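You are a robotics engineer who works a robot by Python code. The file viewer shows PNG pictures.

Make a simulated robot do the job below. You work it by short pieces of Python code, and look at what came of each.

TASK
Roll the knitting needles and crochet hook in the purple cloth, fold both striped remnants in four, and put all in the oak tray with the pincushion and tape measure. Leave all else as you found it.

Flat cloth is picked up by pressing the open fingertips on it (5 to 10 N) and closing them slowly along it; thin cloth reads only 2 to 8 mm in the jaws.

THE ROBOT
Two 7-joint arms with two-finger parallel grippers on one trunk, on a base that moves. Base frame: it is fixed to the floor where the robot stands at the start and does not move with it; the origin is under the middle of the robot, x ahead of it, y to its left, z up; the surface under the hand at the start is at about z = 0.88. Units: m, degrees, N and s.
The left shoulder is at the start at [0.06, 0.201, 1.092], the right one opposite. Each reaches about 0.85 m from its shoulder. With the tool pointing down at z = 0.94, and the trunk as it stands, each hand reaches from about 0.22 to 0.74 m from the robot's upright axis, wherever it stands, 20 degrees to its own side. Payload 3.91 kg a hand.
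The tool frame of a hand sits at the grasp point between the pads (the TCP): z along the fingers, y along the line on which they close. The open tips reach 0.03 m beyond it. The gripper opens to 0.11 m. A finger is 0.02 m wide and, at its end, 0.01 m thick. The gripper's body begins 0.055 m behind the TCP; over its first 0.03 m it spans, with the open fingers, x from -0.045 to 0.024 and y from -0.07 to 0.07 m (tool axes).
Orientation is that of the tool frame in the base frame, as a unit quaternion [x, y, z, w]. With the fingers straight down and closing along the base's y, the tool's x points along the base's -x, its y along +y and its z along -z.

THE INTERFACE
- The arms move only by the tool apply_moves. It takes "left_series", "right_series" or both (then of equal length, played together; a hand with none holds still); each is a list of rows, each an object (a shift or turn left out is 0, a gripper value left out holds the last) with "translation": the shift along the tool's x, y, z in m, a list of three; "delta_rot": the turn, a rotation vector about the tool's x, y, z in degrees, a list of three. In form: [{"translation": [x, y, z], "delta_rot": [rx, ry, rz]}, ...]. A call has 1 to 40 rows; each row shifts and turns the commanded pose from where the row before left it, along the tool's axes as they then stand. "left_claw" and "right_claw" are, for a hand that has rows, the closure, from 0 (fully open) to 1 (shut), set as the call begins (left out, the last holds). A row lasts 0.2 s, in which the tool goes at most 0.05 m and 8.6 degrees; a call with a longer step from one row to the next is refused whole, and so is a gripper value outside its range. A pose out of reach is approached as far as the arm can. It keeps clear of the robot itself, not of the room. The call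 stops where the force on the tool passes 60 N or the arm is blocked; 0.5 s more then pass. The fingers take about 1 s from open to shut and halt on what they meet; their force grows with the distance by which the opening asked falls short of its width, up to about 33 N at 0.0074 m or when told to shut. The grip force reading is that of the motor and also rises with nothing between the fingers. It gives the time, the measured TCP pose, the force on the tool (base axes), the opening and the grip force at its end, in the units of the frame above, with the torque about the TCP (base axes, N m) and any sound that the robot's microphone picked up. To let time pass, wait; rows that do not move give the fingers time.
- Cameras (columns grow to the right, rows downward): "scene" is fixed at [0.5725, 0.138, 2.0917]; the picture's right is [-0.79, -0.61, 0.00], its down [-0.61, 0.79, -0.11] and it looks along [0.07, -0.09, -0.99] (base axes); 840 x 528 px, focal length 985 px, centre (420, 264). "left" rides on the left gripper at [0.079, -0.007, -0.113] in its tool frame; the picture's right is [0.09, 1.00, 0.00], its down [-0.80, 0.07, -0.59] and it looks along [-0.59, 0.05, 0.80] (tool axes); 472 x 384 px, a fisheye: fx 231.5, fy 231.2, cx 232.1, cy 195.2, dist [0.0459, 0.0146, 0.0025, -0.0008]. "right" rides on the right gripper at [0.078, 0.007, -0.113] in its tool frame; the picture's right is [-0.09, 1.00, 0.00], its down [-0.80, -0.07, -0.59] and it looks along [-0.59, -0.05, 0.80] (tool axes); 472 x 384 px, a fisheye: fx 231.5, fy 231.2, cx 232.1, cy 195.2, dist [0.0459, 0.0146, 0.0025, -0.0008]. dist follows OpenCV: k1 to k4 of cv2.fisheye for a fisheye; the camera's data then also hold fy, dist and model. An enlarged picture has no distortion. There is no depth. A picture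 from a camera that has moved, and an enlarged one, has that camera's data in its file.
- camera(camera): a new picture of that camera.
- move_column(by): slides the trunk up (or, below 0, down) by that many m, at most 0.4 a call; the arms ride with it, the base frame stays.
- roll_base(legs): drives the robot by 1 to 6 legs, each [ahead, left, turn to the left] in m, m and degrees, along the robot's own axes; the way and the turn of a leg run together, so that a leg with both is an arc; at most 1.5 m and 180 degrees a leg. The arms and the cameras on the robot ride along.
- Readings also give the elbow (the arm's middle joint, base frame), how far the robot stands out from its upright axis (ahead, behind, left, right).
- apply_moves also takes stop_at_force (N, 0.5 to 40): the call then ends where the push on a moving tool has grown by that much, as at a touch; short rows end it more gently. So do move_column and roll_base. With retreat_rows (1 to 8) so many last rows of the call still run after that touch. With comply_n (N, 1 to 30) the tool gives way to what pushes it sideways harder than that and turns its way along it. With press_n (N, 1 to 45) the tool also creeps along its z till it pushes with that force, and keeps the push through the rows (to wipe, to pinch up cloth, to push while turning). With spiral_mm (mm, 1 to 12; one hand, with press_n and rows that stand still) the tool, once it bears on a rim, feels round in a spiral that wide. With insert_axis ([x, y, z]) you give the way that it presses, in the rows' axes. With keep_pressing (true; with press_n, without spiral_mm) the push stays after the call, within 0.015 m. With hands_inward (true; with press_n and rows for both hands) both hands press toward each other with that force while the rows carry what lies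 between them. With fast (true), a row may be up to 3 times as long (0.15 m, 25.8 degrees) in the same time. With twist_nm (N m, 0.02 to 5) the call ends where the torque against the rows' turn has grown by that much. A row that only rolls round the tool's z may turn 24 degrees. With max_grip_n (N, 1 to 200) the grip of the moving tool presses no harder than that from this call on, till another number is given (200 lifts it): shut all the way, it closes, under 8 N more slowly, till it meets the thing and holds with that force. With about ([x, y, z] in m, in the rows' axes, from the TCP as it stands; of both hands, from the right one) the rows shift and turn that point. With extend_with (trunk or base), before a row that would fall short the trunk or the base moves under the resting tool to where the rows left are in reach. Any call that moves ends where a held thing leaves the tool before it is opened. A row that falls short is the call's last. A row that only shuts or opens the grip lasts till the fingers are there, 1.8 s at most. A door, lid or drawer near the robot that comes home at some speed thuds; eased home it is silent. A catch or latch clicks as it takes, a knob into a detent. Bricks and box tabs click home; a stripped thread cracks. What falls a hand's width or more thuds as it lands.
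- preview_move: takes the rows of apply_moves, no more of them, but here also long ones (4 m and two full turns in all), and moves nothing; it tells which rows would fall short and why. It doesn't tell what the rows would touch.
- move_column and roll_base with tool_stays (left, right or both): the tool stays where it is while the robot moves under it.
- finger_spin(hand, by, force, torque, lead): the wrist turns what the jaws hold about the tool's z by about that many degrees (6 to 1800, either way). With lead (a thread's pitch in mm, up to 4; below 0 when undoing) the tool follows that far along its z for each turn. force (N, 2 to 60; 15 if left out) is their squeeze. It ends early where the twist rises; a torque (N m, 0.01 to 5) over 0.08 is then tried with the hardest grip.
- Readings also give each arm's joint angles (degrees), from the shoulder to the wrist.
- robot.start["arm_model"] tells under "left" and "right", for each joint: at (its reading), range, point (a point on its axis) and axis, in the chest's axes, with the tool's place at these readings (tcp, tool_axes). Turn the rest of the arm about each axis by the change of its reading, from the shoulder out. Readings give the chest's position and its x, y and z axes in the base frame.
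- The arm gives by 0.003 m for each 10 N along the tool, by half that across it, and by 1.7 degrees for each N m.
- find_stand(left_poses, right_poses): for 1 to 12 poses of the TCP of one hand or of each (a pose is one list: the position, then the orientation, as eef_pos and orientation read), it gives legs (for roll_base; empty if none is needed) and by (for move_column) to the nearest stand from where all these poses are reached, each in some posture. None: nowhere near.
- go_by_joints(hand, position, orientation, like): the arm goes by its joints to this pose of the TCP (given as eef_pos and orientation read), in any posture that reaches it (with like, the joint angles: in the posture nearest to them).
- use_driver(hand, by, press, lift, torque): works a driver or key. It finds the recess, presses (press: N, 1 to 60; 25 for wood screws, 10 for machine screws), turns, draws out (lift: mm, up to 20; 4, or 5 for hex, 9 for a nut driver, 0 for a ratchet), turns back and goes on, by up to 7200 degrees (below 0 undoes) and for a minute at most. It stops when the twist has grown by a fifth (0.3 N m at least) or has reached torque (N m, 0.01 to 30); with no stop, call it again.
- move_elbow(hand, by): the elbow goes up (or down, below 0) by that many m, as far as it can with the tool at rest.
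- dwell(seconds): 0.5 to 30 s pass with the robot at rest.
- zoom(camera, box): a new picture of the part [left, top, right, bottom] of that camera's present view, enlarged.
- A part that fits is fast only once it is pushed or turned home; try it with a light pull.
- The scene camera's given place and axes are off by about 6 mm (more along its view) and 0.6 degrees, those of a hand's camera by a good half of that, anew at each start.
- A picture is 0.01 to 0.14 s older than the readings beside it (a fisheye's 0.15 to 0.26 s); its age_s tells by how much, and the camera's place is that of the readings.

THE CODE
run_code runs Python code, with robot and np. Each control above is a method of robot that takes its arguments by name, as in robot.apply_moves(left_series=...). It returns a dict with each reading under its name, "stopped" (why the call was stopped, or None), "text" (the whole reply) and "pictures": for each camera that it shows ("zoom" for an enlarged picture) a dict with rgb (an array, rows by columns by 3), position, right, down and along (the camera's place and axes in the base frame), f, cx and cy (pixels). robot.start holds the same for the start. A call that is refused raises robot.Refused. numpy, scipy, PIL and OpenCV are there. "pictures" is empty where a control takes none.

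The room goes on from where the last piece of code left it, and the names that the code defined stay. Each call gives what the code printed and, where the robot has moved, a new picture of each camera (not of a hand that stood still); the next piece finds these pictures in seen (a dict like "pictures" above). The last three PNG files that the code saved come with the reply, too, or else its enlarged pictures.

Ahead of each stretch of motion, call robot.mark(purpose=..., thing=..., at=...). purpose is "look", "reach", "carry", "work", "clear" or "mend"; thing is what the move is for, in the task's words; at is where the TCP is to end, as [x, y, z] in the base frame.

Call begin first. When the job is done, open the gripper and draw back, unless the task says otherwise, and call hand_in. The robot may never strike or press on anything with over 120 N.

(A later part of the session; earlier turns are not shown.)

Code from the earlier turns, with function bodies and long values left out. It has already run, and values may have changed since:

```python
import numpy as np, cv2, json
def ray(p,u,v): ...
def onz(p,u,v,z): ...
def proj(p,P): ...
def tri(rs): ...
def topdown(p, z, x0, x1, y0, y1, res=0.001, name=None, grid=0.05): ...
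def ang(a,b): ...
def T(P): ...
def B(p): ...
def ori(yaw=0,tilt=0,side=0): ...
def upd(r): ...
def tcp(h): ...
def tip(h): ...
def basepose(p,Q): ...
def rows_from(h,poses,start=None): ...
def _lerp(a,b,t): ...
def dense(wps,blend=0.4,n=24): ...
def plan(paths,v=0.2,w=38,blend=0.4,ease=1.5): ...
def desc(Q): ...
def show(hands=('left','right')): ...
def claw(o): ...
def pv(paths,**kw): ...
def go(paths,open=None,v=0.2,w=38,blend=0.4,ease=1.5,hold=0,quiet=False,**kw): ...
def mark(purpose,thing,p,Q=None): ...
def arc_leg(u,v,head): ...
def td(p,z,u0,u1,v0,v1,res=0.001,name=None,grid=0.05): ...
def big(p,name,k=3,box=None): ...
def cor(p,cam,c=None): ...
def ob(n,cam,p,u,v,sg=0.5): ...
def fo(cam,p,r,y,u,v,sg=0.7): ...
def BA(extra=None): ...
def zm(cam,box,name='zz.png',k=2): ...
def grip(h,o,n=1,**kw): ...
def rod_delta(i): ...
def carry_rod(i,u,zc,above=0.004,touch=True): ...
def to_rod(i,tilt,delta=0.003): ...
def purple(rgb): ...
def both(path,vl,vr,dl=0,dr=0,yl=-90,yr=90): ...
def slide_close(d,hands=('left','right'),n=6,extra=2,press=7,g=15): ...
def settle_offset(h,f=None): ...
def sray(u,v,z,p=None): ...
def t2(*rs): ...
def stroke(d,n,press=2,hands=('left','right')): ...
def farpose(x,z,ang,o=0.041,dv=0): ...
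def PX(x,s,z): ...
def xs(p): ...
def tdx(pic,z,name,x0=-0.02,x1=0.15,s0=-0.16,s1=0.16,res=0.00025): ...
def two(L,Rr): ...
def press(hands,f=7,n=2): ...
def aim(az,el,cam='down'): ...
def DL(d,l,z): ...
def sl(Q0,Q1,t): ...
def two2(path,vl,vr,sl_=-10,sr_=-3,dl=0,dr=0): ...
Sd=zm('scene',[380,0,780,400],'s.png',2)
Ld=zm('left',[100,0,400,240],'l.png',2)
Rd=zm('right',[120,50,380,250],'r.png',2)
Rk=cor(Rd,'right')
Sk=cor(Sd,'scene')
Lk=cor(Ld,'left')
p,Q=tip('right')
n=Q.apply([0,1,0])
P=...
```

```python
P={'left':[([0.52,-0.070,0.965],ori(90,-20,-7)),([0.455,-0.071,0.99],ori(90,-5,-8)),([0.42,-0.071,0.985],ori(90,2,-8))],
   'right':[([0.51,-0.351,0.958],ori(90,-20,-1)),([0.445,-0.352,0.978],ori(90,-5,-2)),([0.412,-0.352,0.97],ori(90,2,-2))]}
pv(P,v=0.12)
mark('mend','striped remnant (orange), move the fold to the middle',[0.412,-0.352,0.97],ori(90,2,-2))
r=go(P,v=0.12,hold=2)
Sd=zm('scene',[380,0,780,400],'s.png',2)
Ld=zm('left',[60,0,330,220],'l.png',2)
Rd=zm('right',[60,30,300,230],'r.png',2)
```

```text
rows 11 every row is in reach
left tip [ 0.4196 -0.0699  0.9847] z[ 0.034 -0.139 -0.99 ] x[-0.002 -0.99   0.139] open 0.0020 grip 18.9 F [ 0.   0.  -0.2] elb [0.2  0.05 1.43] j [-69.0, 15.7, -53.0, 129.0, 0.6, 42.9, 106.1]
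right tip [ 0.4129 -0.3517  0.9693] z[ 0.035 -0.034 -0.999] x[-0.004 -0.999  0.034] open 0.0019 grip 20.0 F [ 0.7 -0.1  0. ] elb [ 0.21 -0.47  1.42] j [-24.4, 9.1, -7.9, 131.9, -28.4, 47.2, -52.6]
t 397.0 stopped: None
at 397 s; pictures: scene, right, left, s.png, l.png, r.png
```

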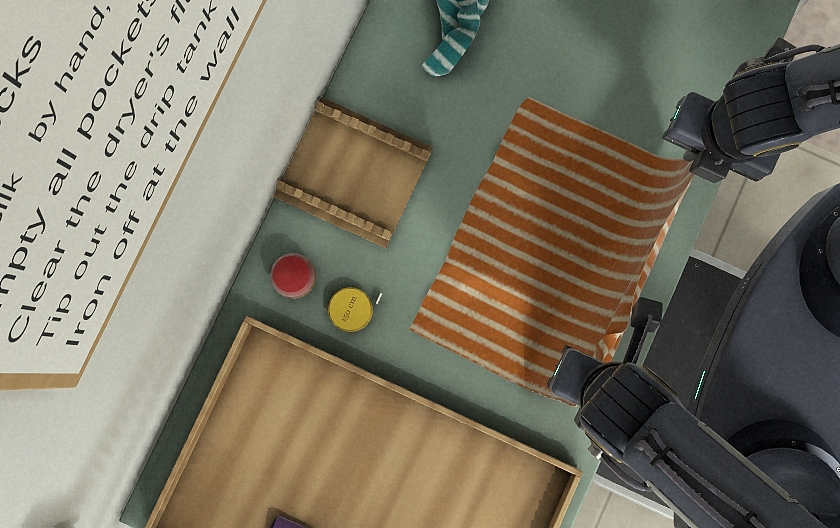

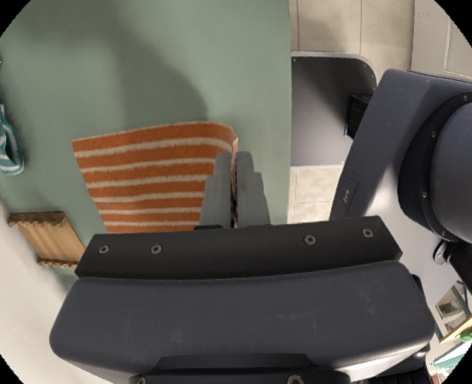

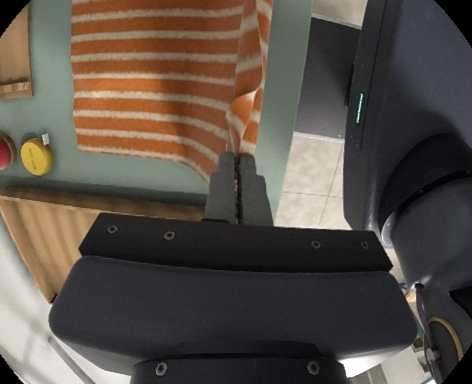

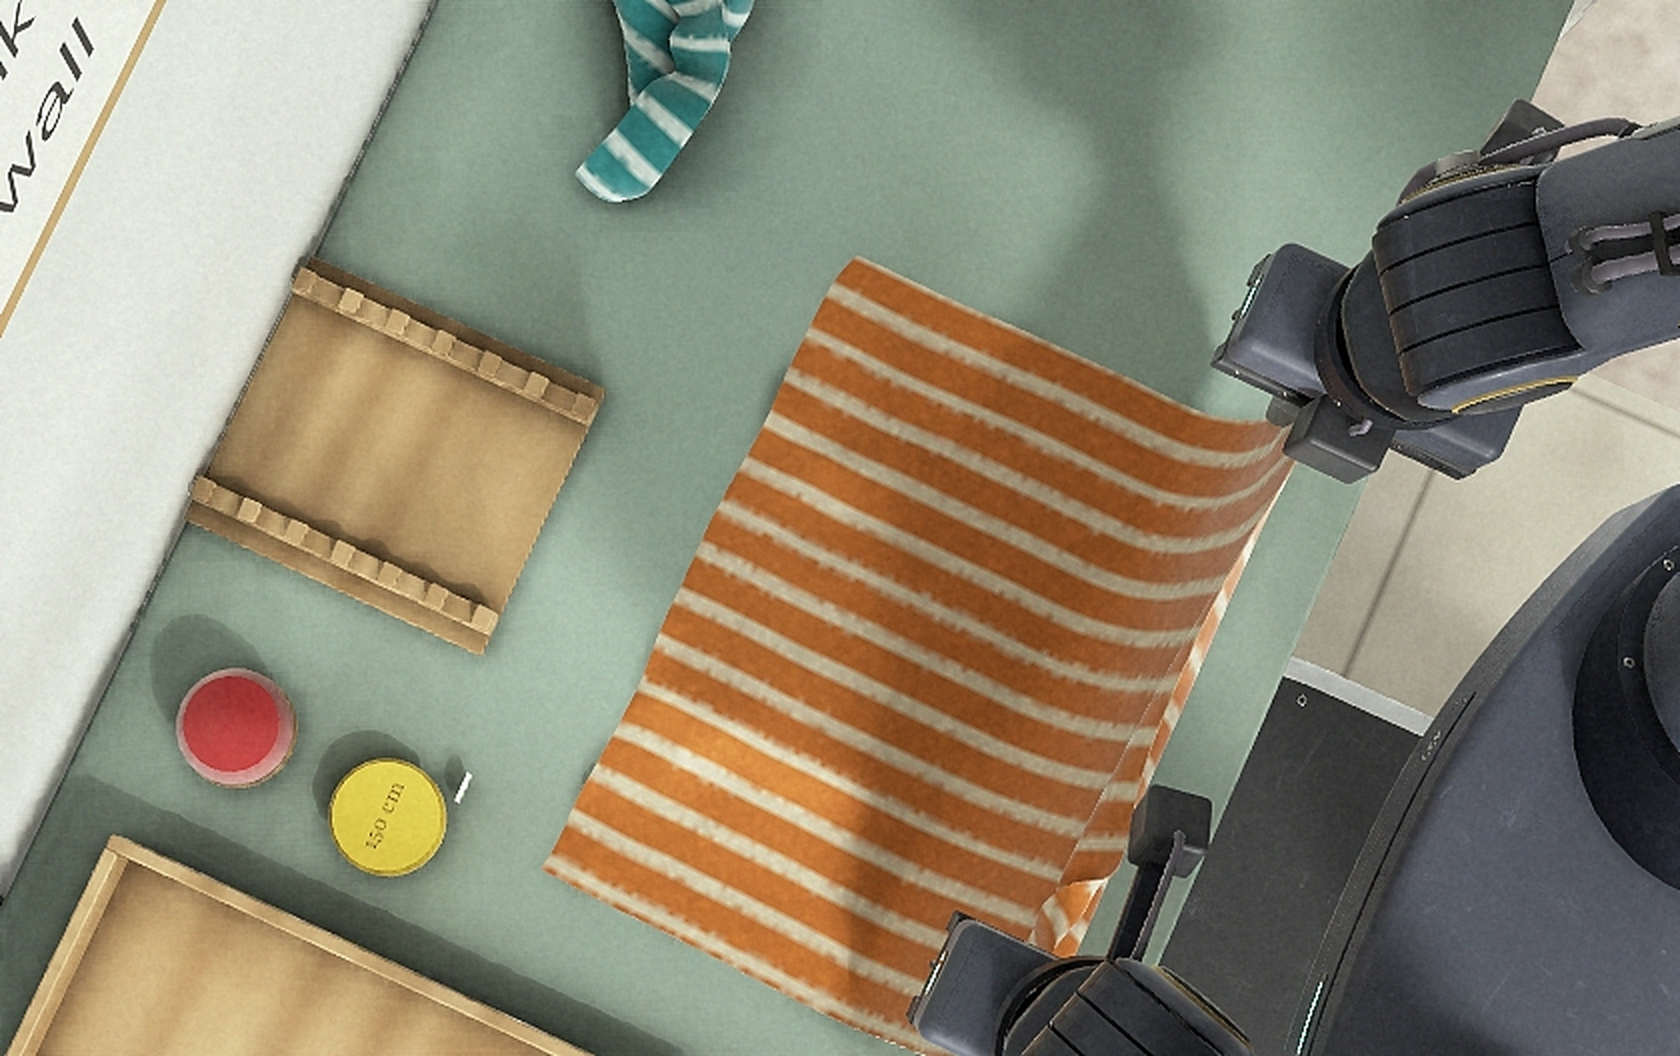

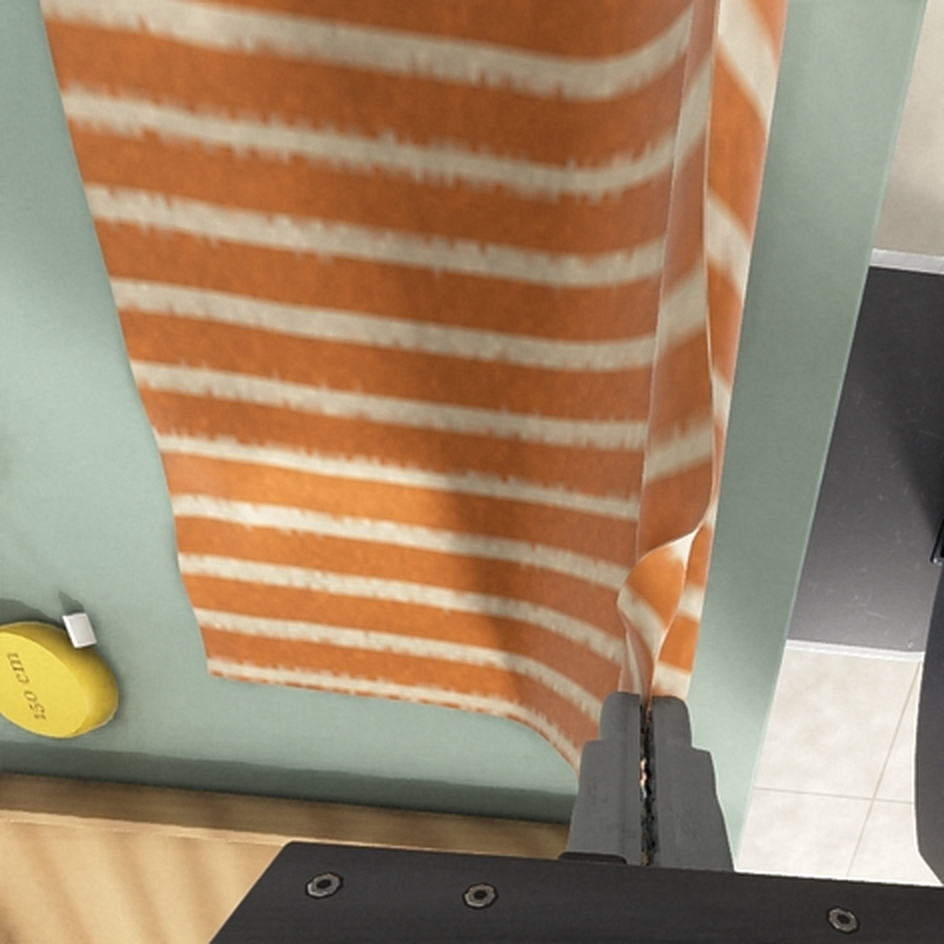

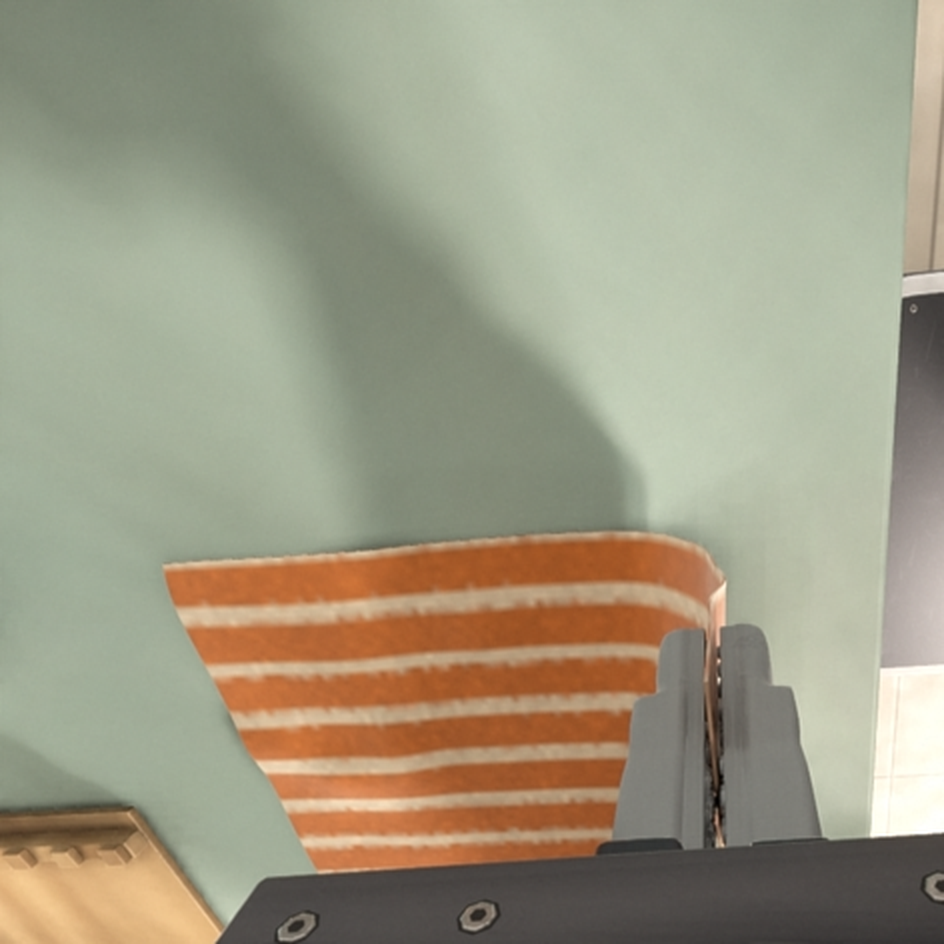

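```python
Rk=cor(Rd,'right');Sk=cor(Sd,'scene');Lk=cor(Ld,'left')
C3=T(onz(Rk,164/2,564/2,0.882));C2=T(onz(Lk,209/2,674/2,0.882));print(C3,C2,T(onz(Rk,600/2,532/2,0.884)),T(onz(Lk,500/2,715/2,0.884)))
eL=C2+[-0.043,-0.030,0];eR=C3+[-0.055,0.011,0]
print(eL,eR,np.linalg.norm(eL-eR))
P={'left':[([0.47,-0.070,0.985],ori(90,-10,-8)),([0.535,-0.069,0.955],ori(90,-25,-7)),([eL[0],eL[1],0.905],ori(90,-35,-5))],
   'right':[([0.46,-0.351,0.972],ori(90,-10,-2)),([0.517,-0.350,0.948],ori(90,-25,-1)),([eR[0],eL[1]-0.280,0.905],ori(90,-35,0))]}
mark('work','striped remnant (orange), first fold',[eR[0],eR[1],0.89],ori(90,-35,0))
r=go(P,v=0.1,hold=2)
Sd=zm('scene',[380,0,780,400],'s.png',2)
Ld=zm('left',[100,0,400,240],'l.png',2)
Rd=zm('right',[120,50,380,250],'r.png',2)
```

```text
[ 0.6139 -0.3605  0.882 ] [ 0.6281 -0.0371  0.882 ] [ 0.4535 -0.3593  0.884 ] [ 0.4863 -0.0314  0.884 ]
[ 0.5851 -0.0671  0.882 ] [ 0.5589 -0.3495  0.882 ] 0.28355139996886863
left tip [ 0.5856 -0.067   0.9052] z[-0.573 -0.073 -0.816] x[-0.    -0.996  0.09 ] open 0.0020 grip 19.1 F [-0.1 -0.2 -0.6] elb [ 0.45 -0.05  1.26] j [-23.6, 67.0, -35.0, 62.3, 18.2, 93.7, 87.2]
right tip [ 0.5584 -0.3471  0.9059] z[-0.566 -0.003 -0.825] x[ 0.002 -1.     0.002] open 0.0019 grip 20.1 F [-0.2  0.5  0.1] elb [ 0.44 -0.41  1.28] j [-8.2, 56.3, -7.5, 72.4, -9.3, 87.8, -78.6]
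t 400.3 stopped: None
at 400 s; pictures: scene, right, left, s.png, l.png, r.png
```

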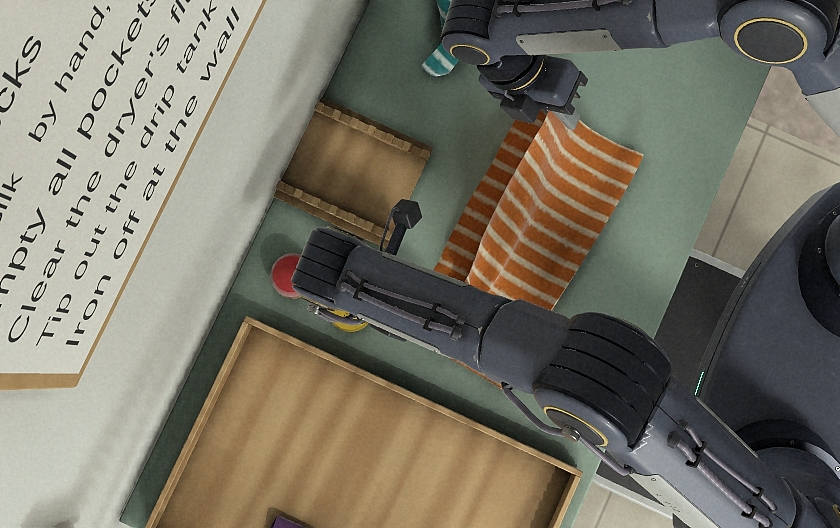

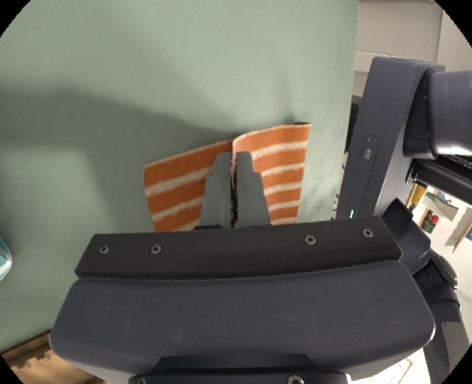

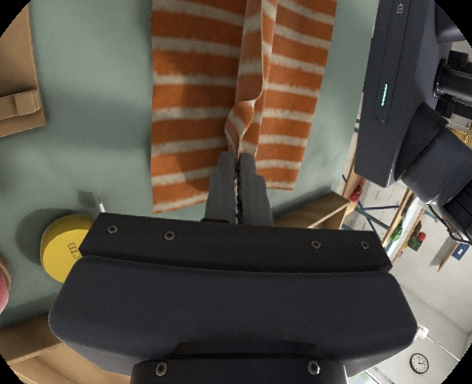

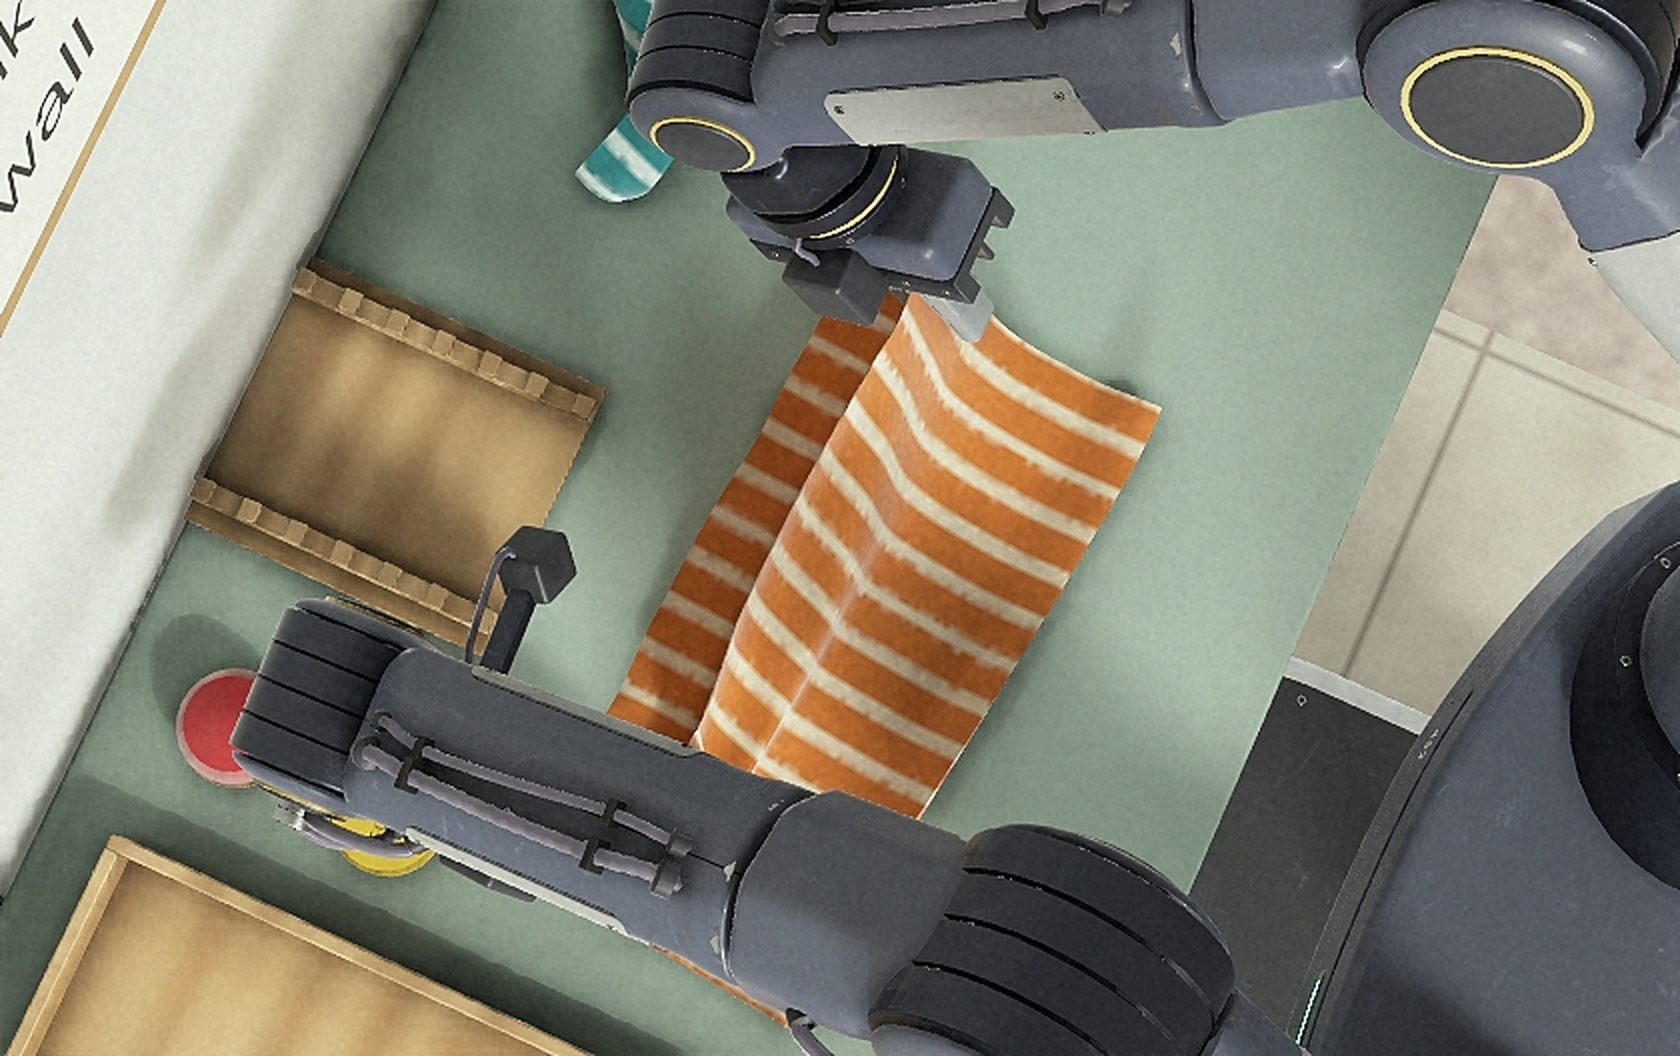

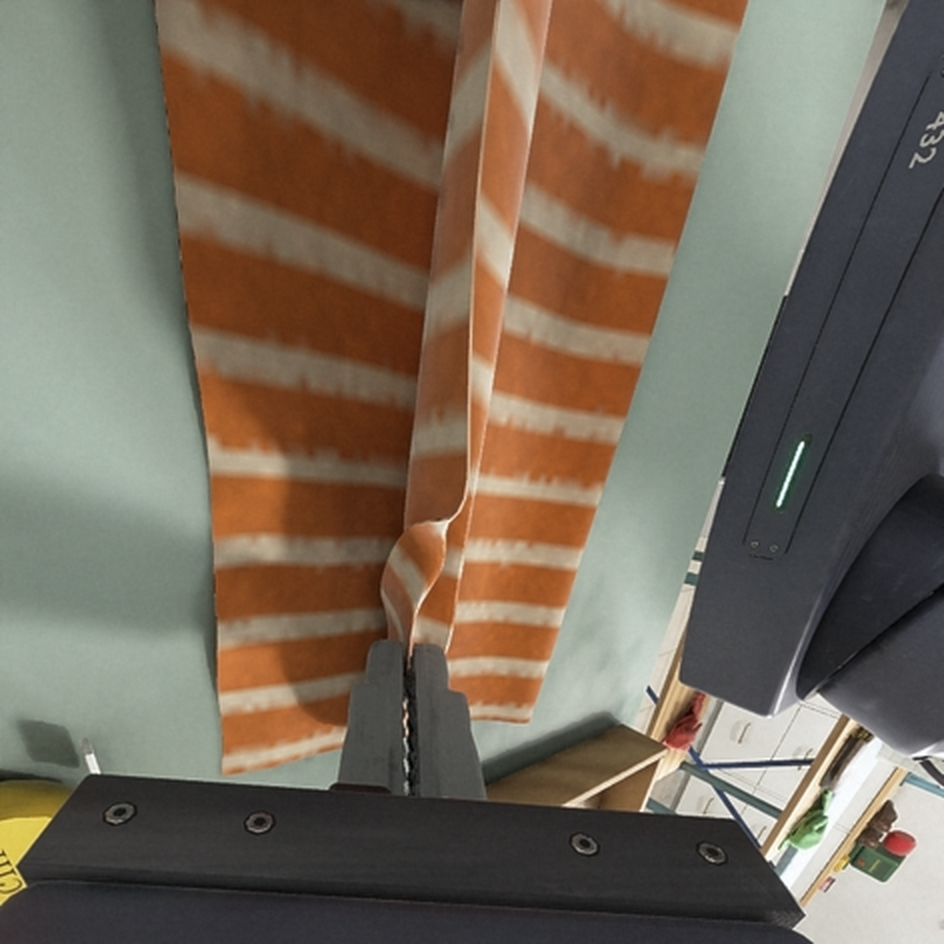

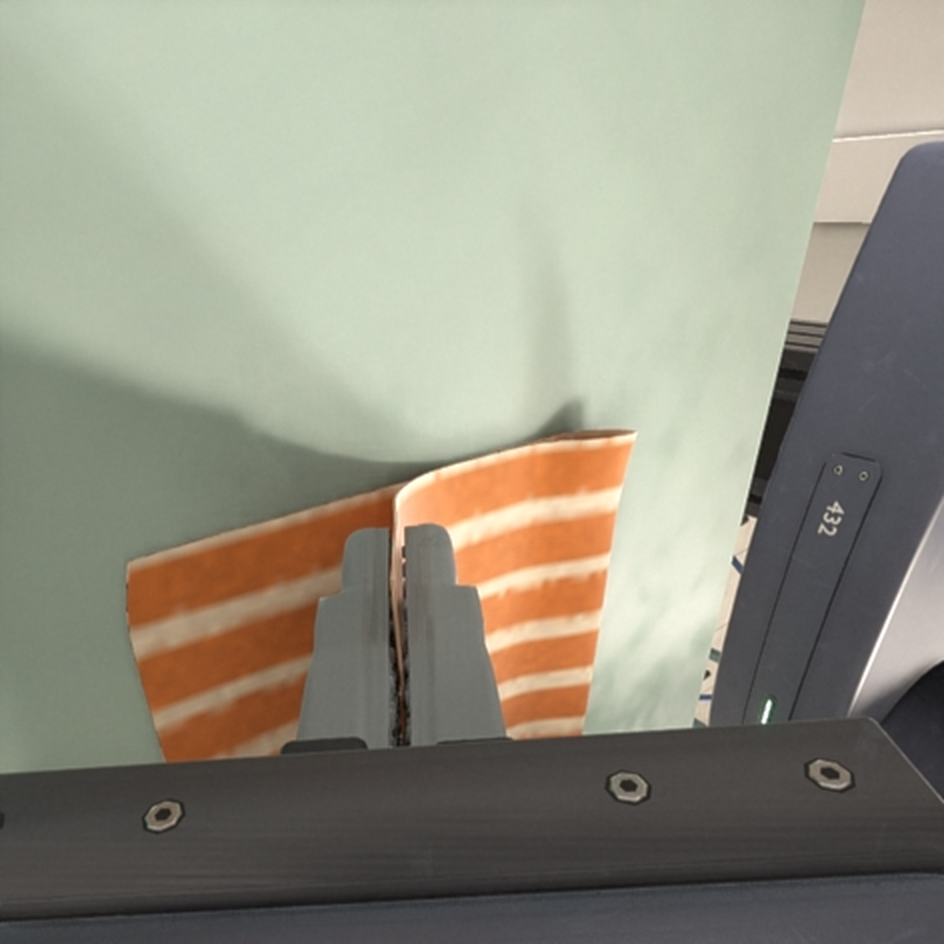

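```python
Rk=cor(Rd,'right');Sk=cor(Sd,'scene');Lk=cor(Ld,'left')
C3=T(onz(Rk,128/2,562/2,0.882));C2=T(onz(Lk,222/2,776/2,0.882));print(C3,C2)
print('foldR',t2(ray(Sk,1162/2,408/2),ray(Rk,636/2,433/2)),'foldL',T(onz(Lk,530/2,722/2,0.886)))
```

```text
[ 0.6129 -0.3586  0.882 ] [ 0.644  -0.0328  0.882 ]
foldR (array([ 0.4597, -0.3483,  0.8937]), [0.0003, 0.0003]) foldL [ 0.4843 -0.0068  0.886 ]
at 400 s; pictures: none, as the robot has not moved
```

```python
QLf=ori(90,-38,-5);QRf=ori(90,-38,0)
r=go({'left':[([0.598,-0.066,0.894],QLf)],'right':[([0.567,-0.347,0.894],QRf)]},v=0.06,quiet=True)
mark('clear','striped remnant (orange)',[0.62,-0.345,0.97],QRf)
r=grip(['left','right'],0.014,n=1,max_grip_n=30)
r=go({'left':[([0.63,-0.068,0.915],ori(90,-35,-5)),([0.645,-0.07,0.965],ori(90,-20,-3))],'right':[([0.605,-0.347,0.915],ori(90,-35,0)),([0.63,-0.345,0.97],ori(90,-20,0))]},v=0.1,open={'left':0.028,'right':0.028},hold=2)
Sd=zm('scene',[380,0,780,400],'s.png',2)
Ld=zm('left',[100,0,400,240],'l.png',2)
Rd=zm('right',[120,50,380,250],'r.png',2)
```

```text
left tip [ 0.5981 -0.0656  0.8936] z[-0.621 -0.066 -0.781] x[-0.    -0.996  0.084] open 0.0140 grip 0.0 F [-0.4  0.4 -0.5] elb [ 0.47 -0.05  1.23] j [-20.3, 72.1, -34.3, 53.8, 18.4, 99.4, 88.0]
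right tip [ 0.5671 -0.3468  0.8931] z[-0.624  0.003 -0.781] x[ 0.002 -1.    -0.005] open 0.0139 grip 0.0 F [-0.1 -0.2  0.2] elb [ 0.46 -0.4   1.26] j [-6.6, 61.7, -7.2, 65.4, -8.6, 93.0, -79.7]
t 402.2 stopped: None
left tip [ 0.6453 -0.0703  0.9657] z[-0.34  -0.043 -0.939] x[-0.002 -0.999  0.047] open 0.0280 grip 0.0 F [-0.1  0.3 -0.6] elb [ 0.43 -0.05  1.29] j [-27.4, 61.2, -37.5, 57.4, 16.2, 89.9, 90.7]
right tip [ 0.6299 -0.3451  0.9704] z[-0.34   0.001 -0.94 ] x[-0.004 -1.     0.001] open 0.0279 grip 0.1 F [0.1 0.3 0.2] elb [ 0.42 -0.41  1.31] j [-10.8, 51.2, -7.0, 63.9, -11.4, 87.4, -78.2]
t 404.1 stopped: None
at 404 s; pictures: scene, right, left, s.png, l.png, r.png
```

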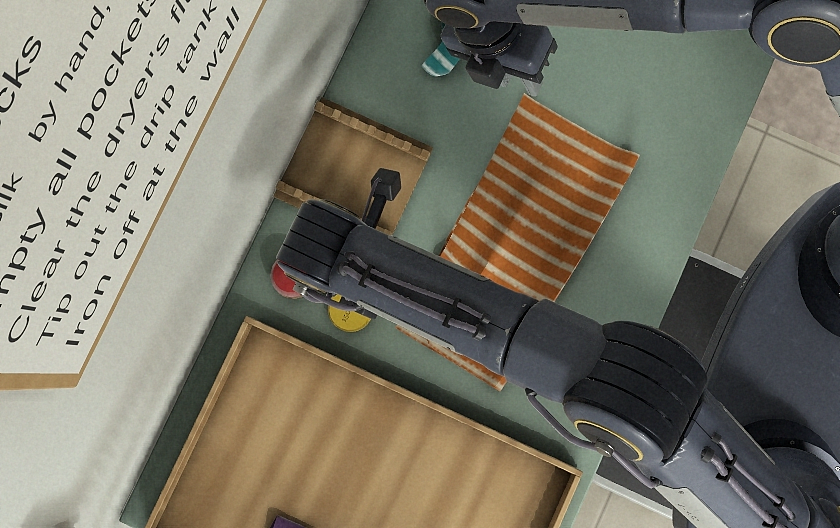

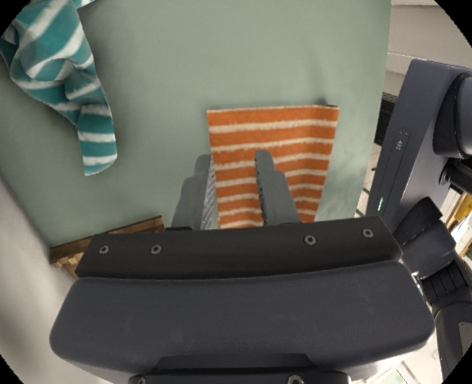

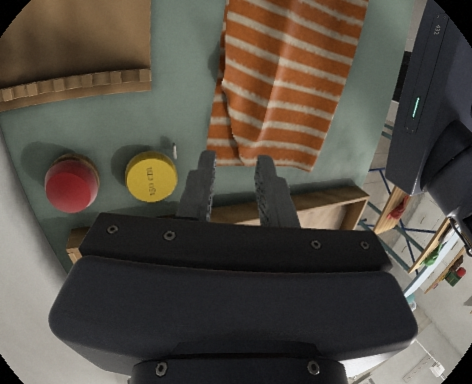

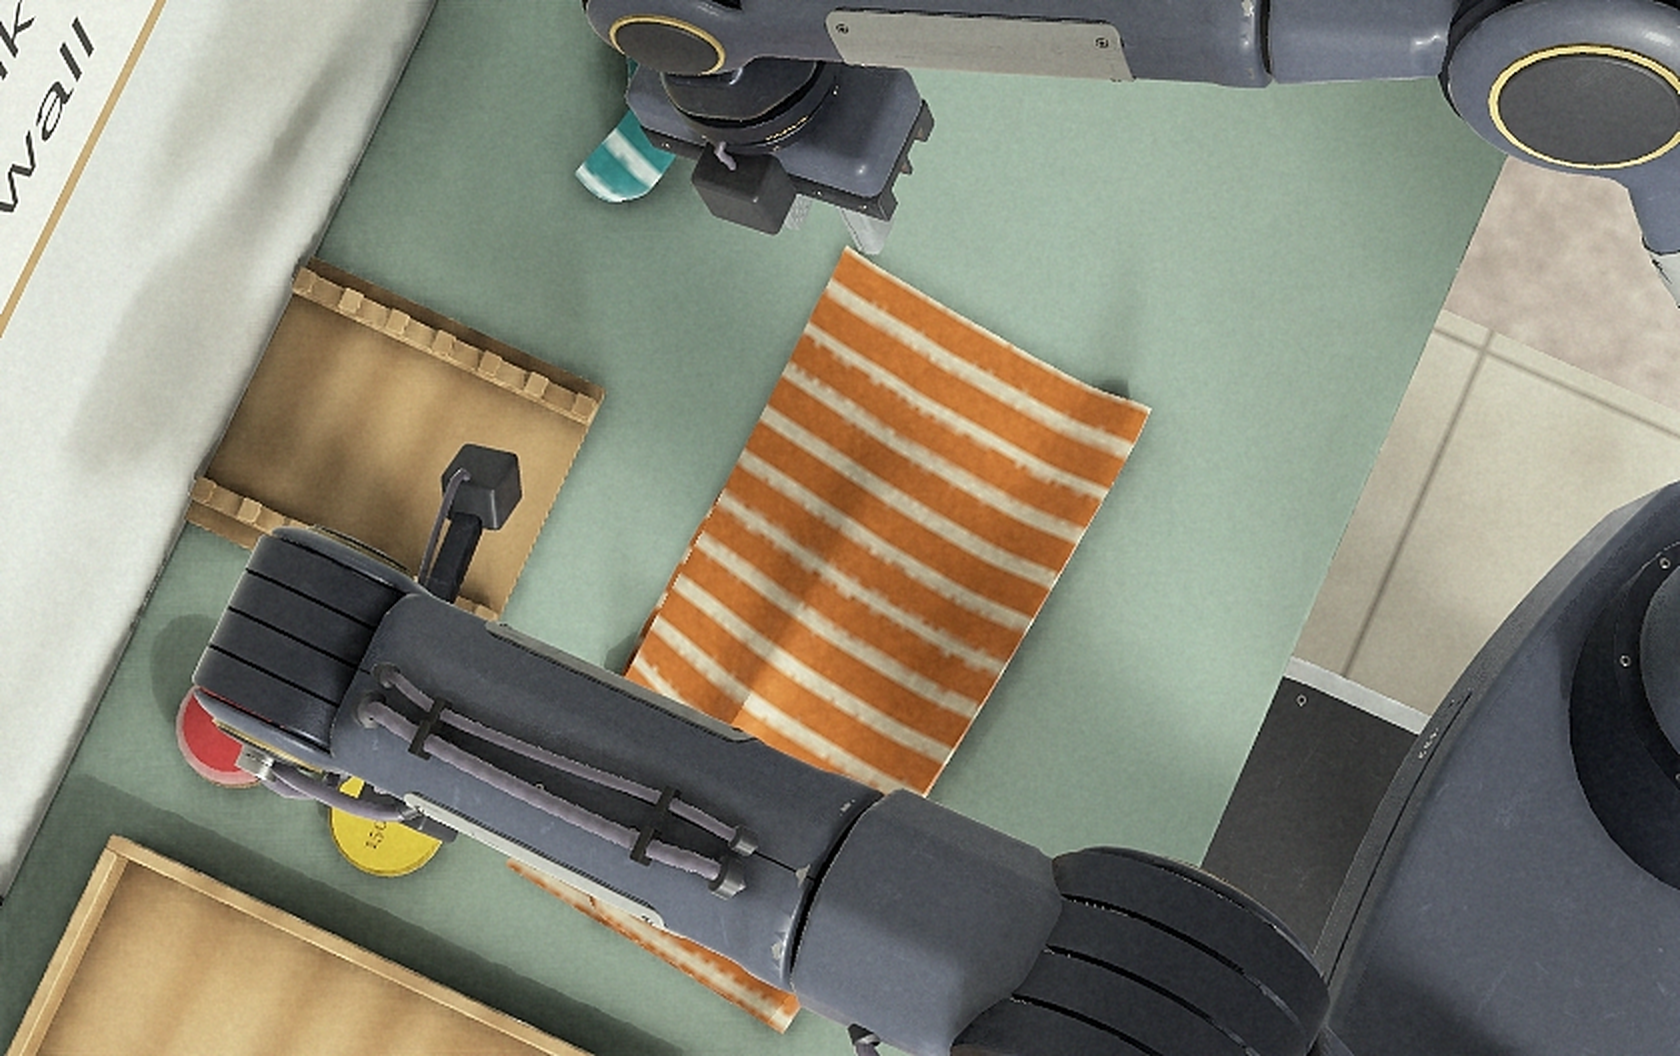

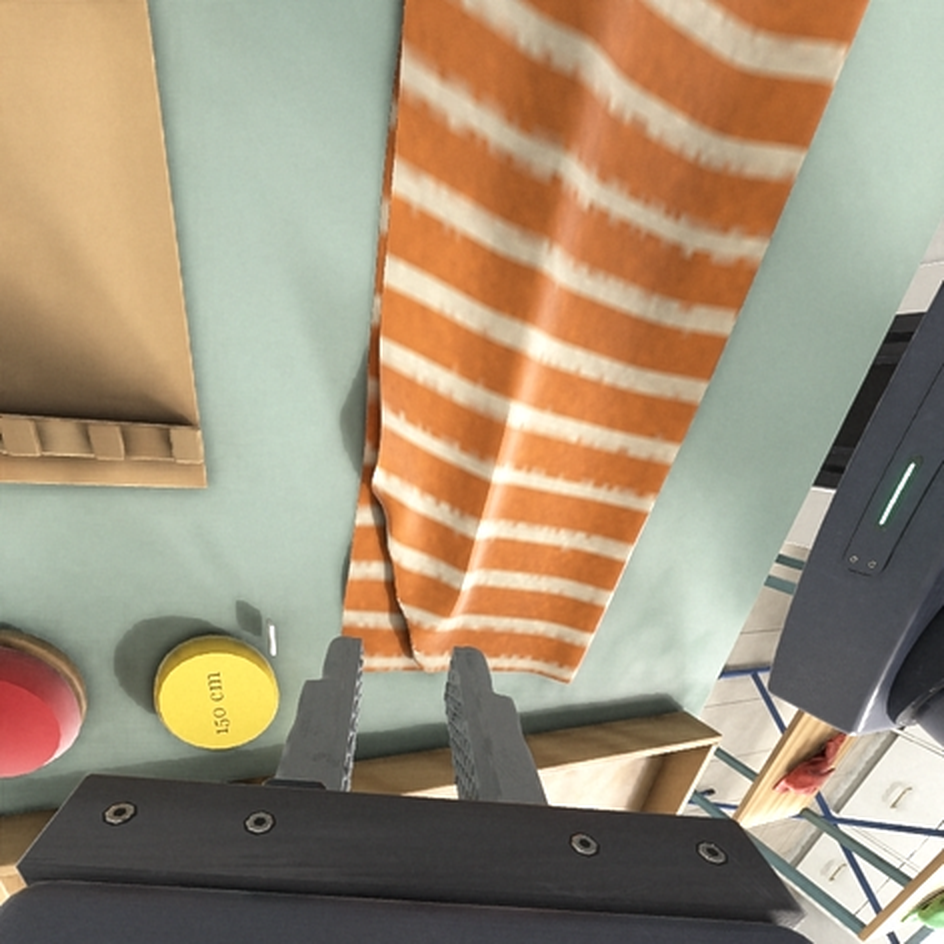

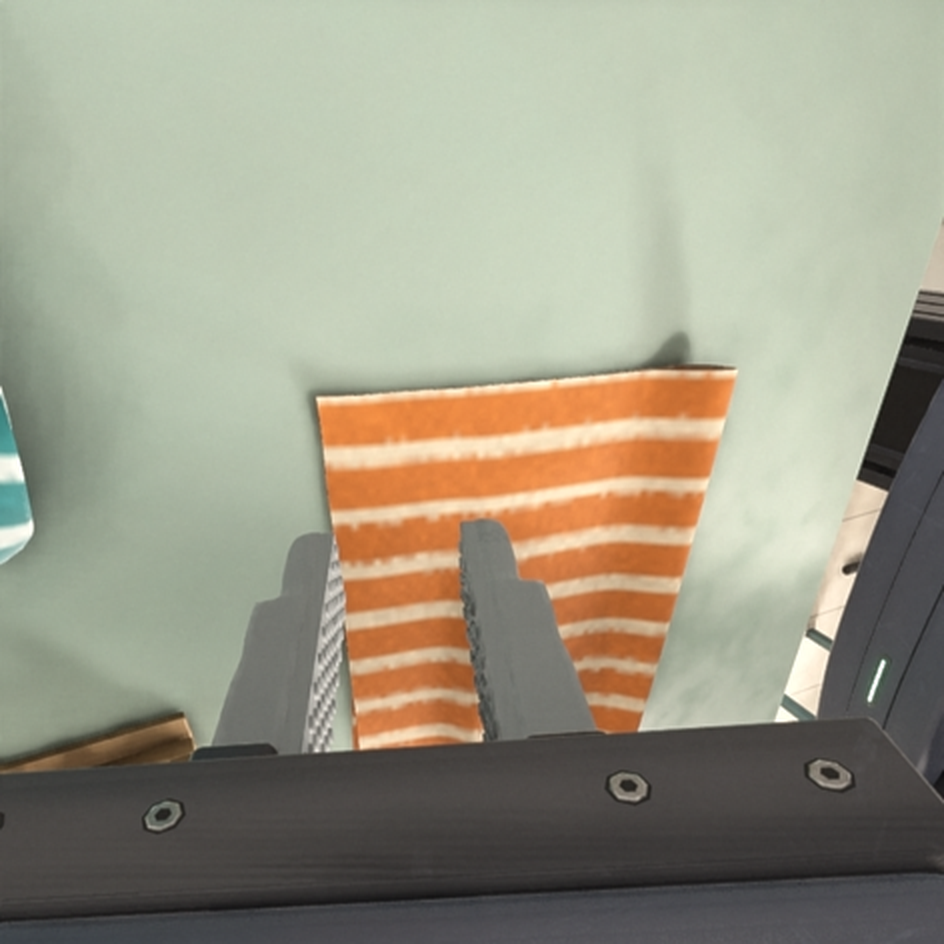

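```python
Rk=cor(Rd,'right');Sk=cor(Sd,'scene');Lk=cor(Ld,'left')
A1=T(onz(Rk,317/2,397/2,0.884));A2=T(onz(Rk,737/2,370/2,0.890));print(A1,A2,T(onz(Sk,846/2,247/2,0.884)),T(onz(Sk,1151/2,408/2,0.89)))
print(T(onz(Sk,508/2,866/2,0.882)),T(onz(Sk,783/2,1033/2,0.889)))
L2=zm('left',[195,90,275,180],'l.png',2)
pr_=robot.camera(camera='right')['pictures']['right']
td(cor(pr_,'right'),0.885,0.40,0.86,-0.66,-0.25,res=0.0005,name='r.png')
```

```text
[ 0.6241 -0.3613  0.884 ] [ 0.4578 -0.3419  0.89  ] [ 0.6252 -0.3593  0.884 ] [ 0.4641 -0.347   0.89  ]
[ 0.6463 -0.027   0.882 ] [ 0.5001 -0.0108  0.889 ]
at 404 s; pictures: l.png, r.png
```

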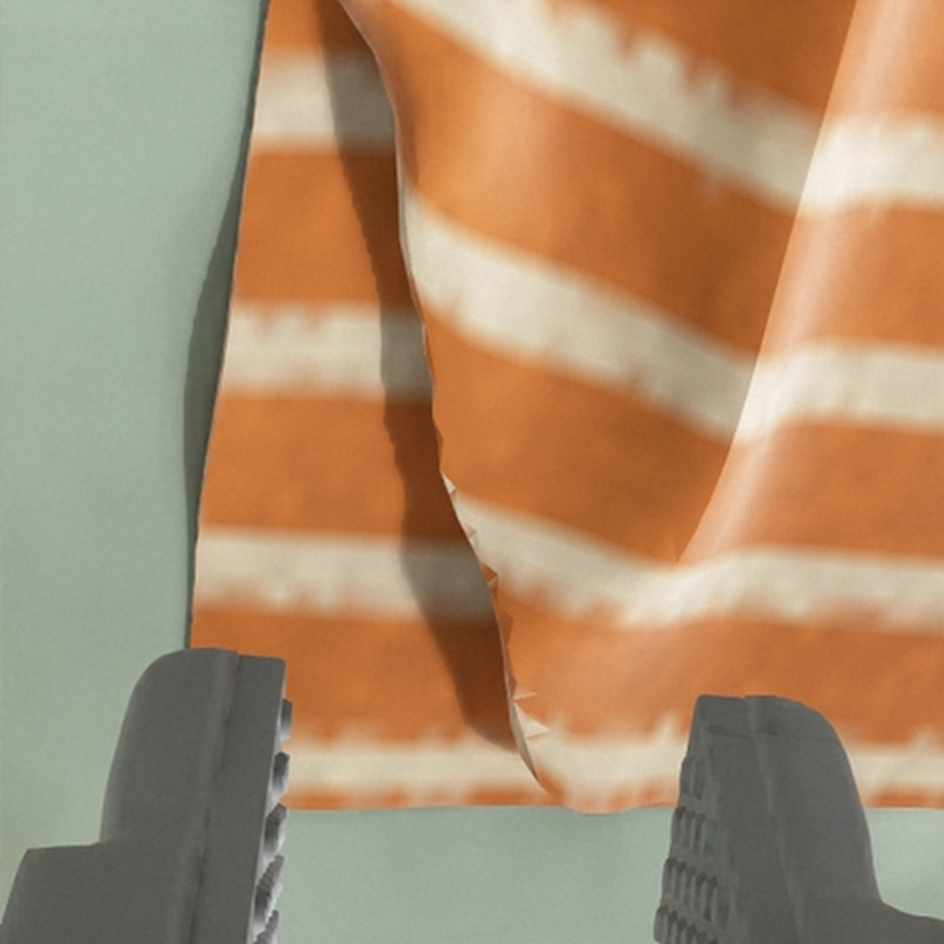

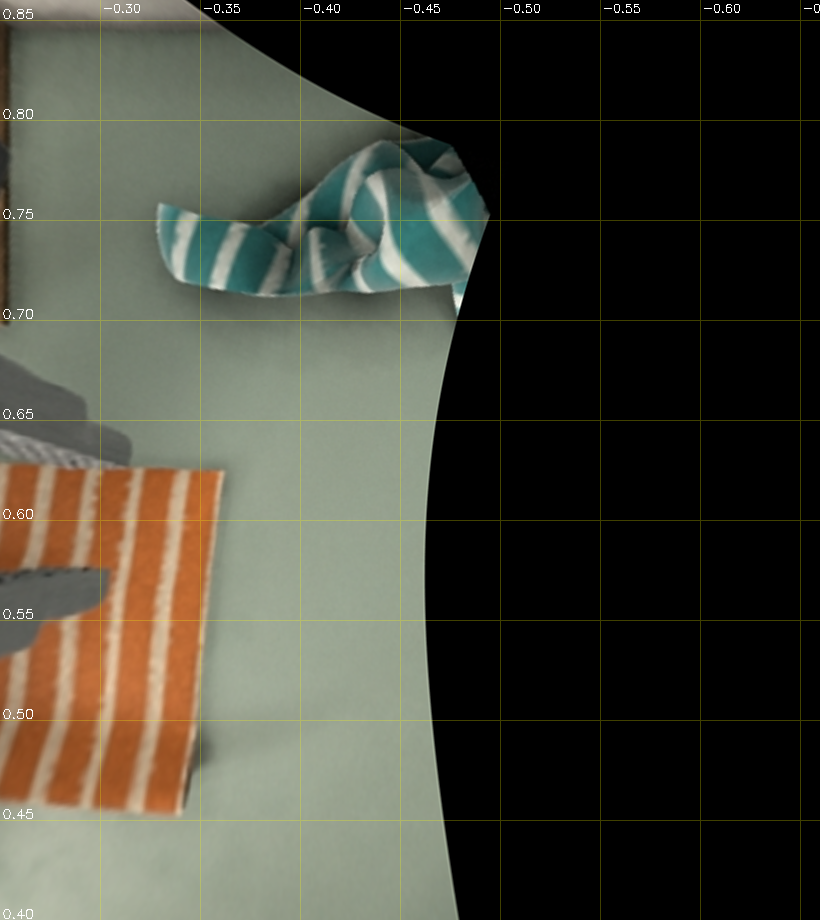

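```python
QLp=ori(-185,-4,0);QRp=ori(-5,4,0)
pLp=np.array([0.603,-0.328,0.915]);pRp=np.array([0.479,-0.317,0.915])
P={'left':[([0.635,-0.13,0.99],ori(0,-10)),([0.62,-0.22,0.99],ori(-92,-5)),([0.607,-0.31,0.96],ori(-170,-4)),(pLp,QLp)],
   'right':[([0.55,-0.35,0.98],ori(55,-5)),([0.49,-0.34,0.97],ori(20,3)),([0.478,-0.322,0.95],ori(0,4)),(pRp,QRp)]}
pv(P,v=0.15,w=41)
```

```text
rows 35 every row is in reach
at 404 s; pictures: scene
```

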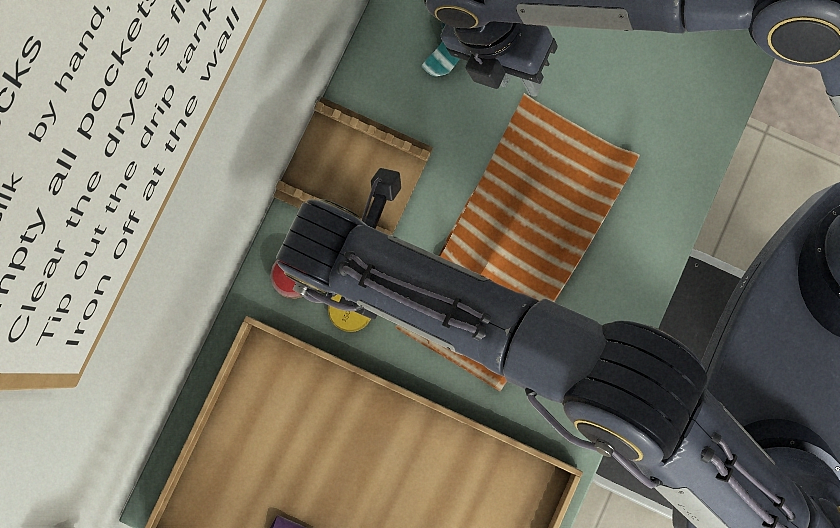

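```python
mark('reach','striped remnant (orange), doubled end',[0.479,-0.317,0.884],QRp)
r=go(P,v=0.15,w=41,open={'left':0.032,'right':0.032},hold=2)
Ld=zm('left',[130,80,340,260],'l.png',2)
Rd=zm('right',[130,80,340,260],'r.png',2)
```

```text
left tip [ 0.6027 -0.3288  0.9161] z[-0.065 -0.004 -0.998] x[ 0.994 -0.085 -0.065] open 0.0320 grip 0.0 F [-0.1  0.3  0. ] elb [ 0.45 -0.08  1.25] j [-28.5, 70.9, 20.2, 56.6, -33.6, 73.6, -130.8]
right tip [ 0.4785 -0.3181  0.9151] z[ 0.071 -0.001 -0.997] x[-0.994  0.087 -0.07 ] open 0.0319 grip 0.0 F [-0.3 -0.4  0.3] elb [ 0.29 -0.38  1.41] j [-41.7, 30.2, -31.8, 123.8, -10.1, 30.9, 26.3]
t 411.7 stopped: None
at 412 s; pictures: scene, right, left, l.png, r.png
```

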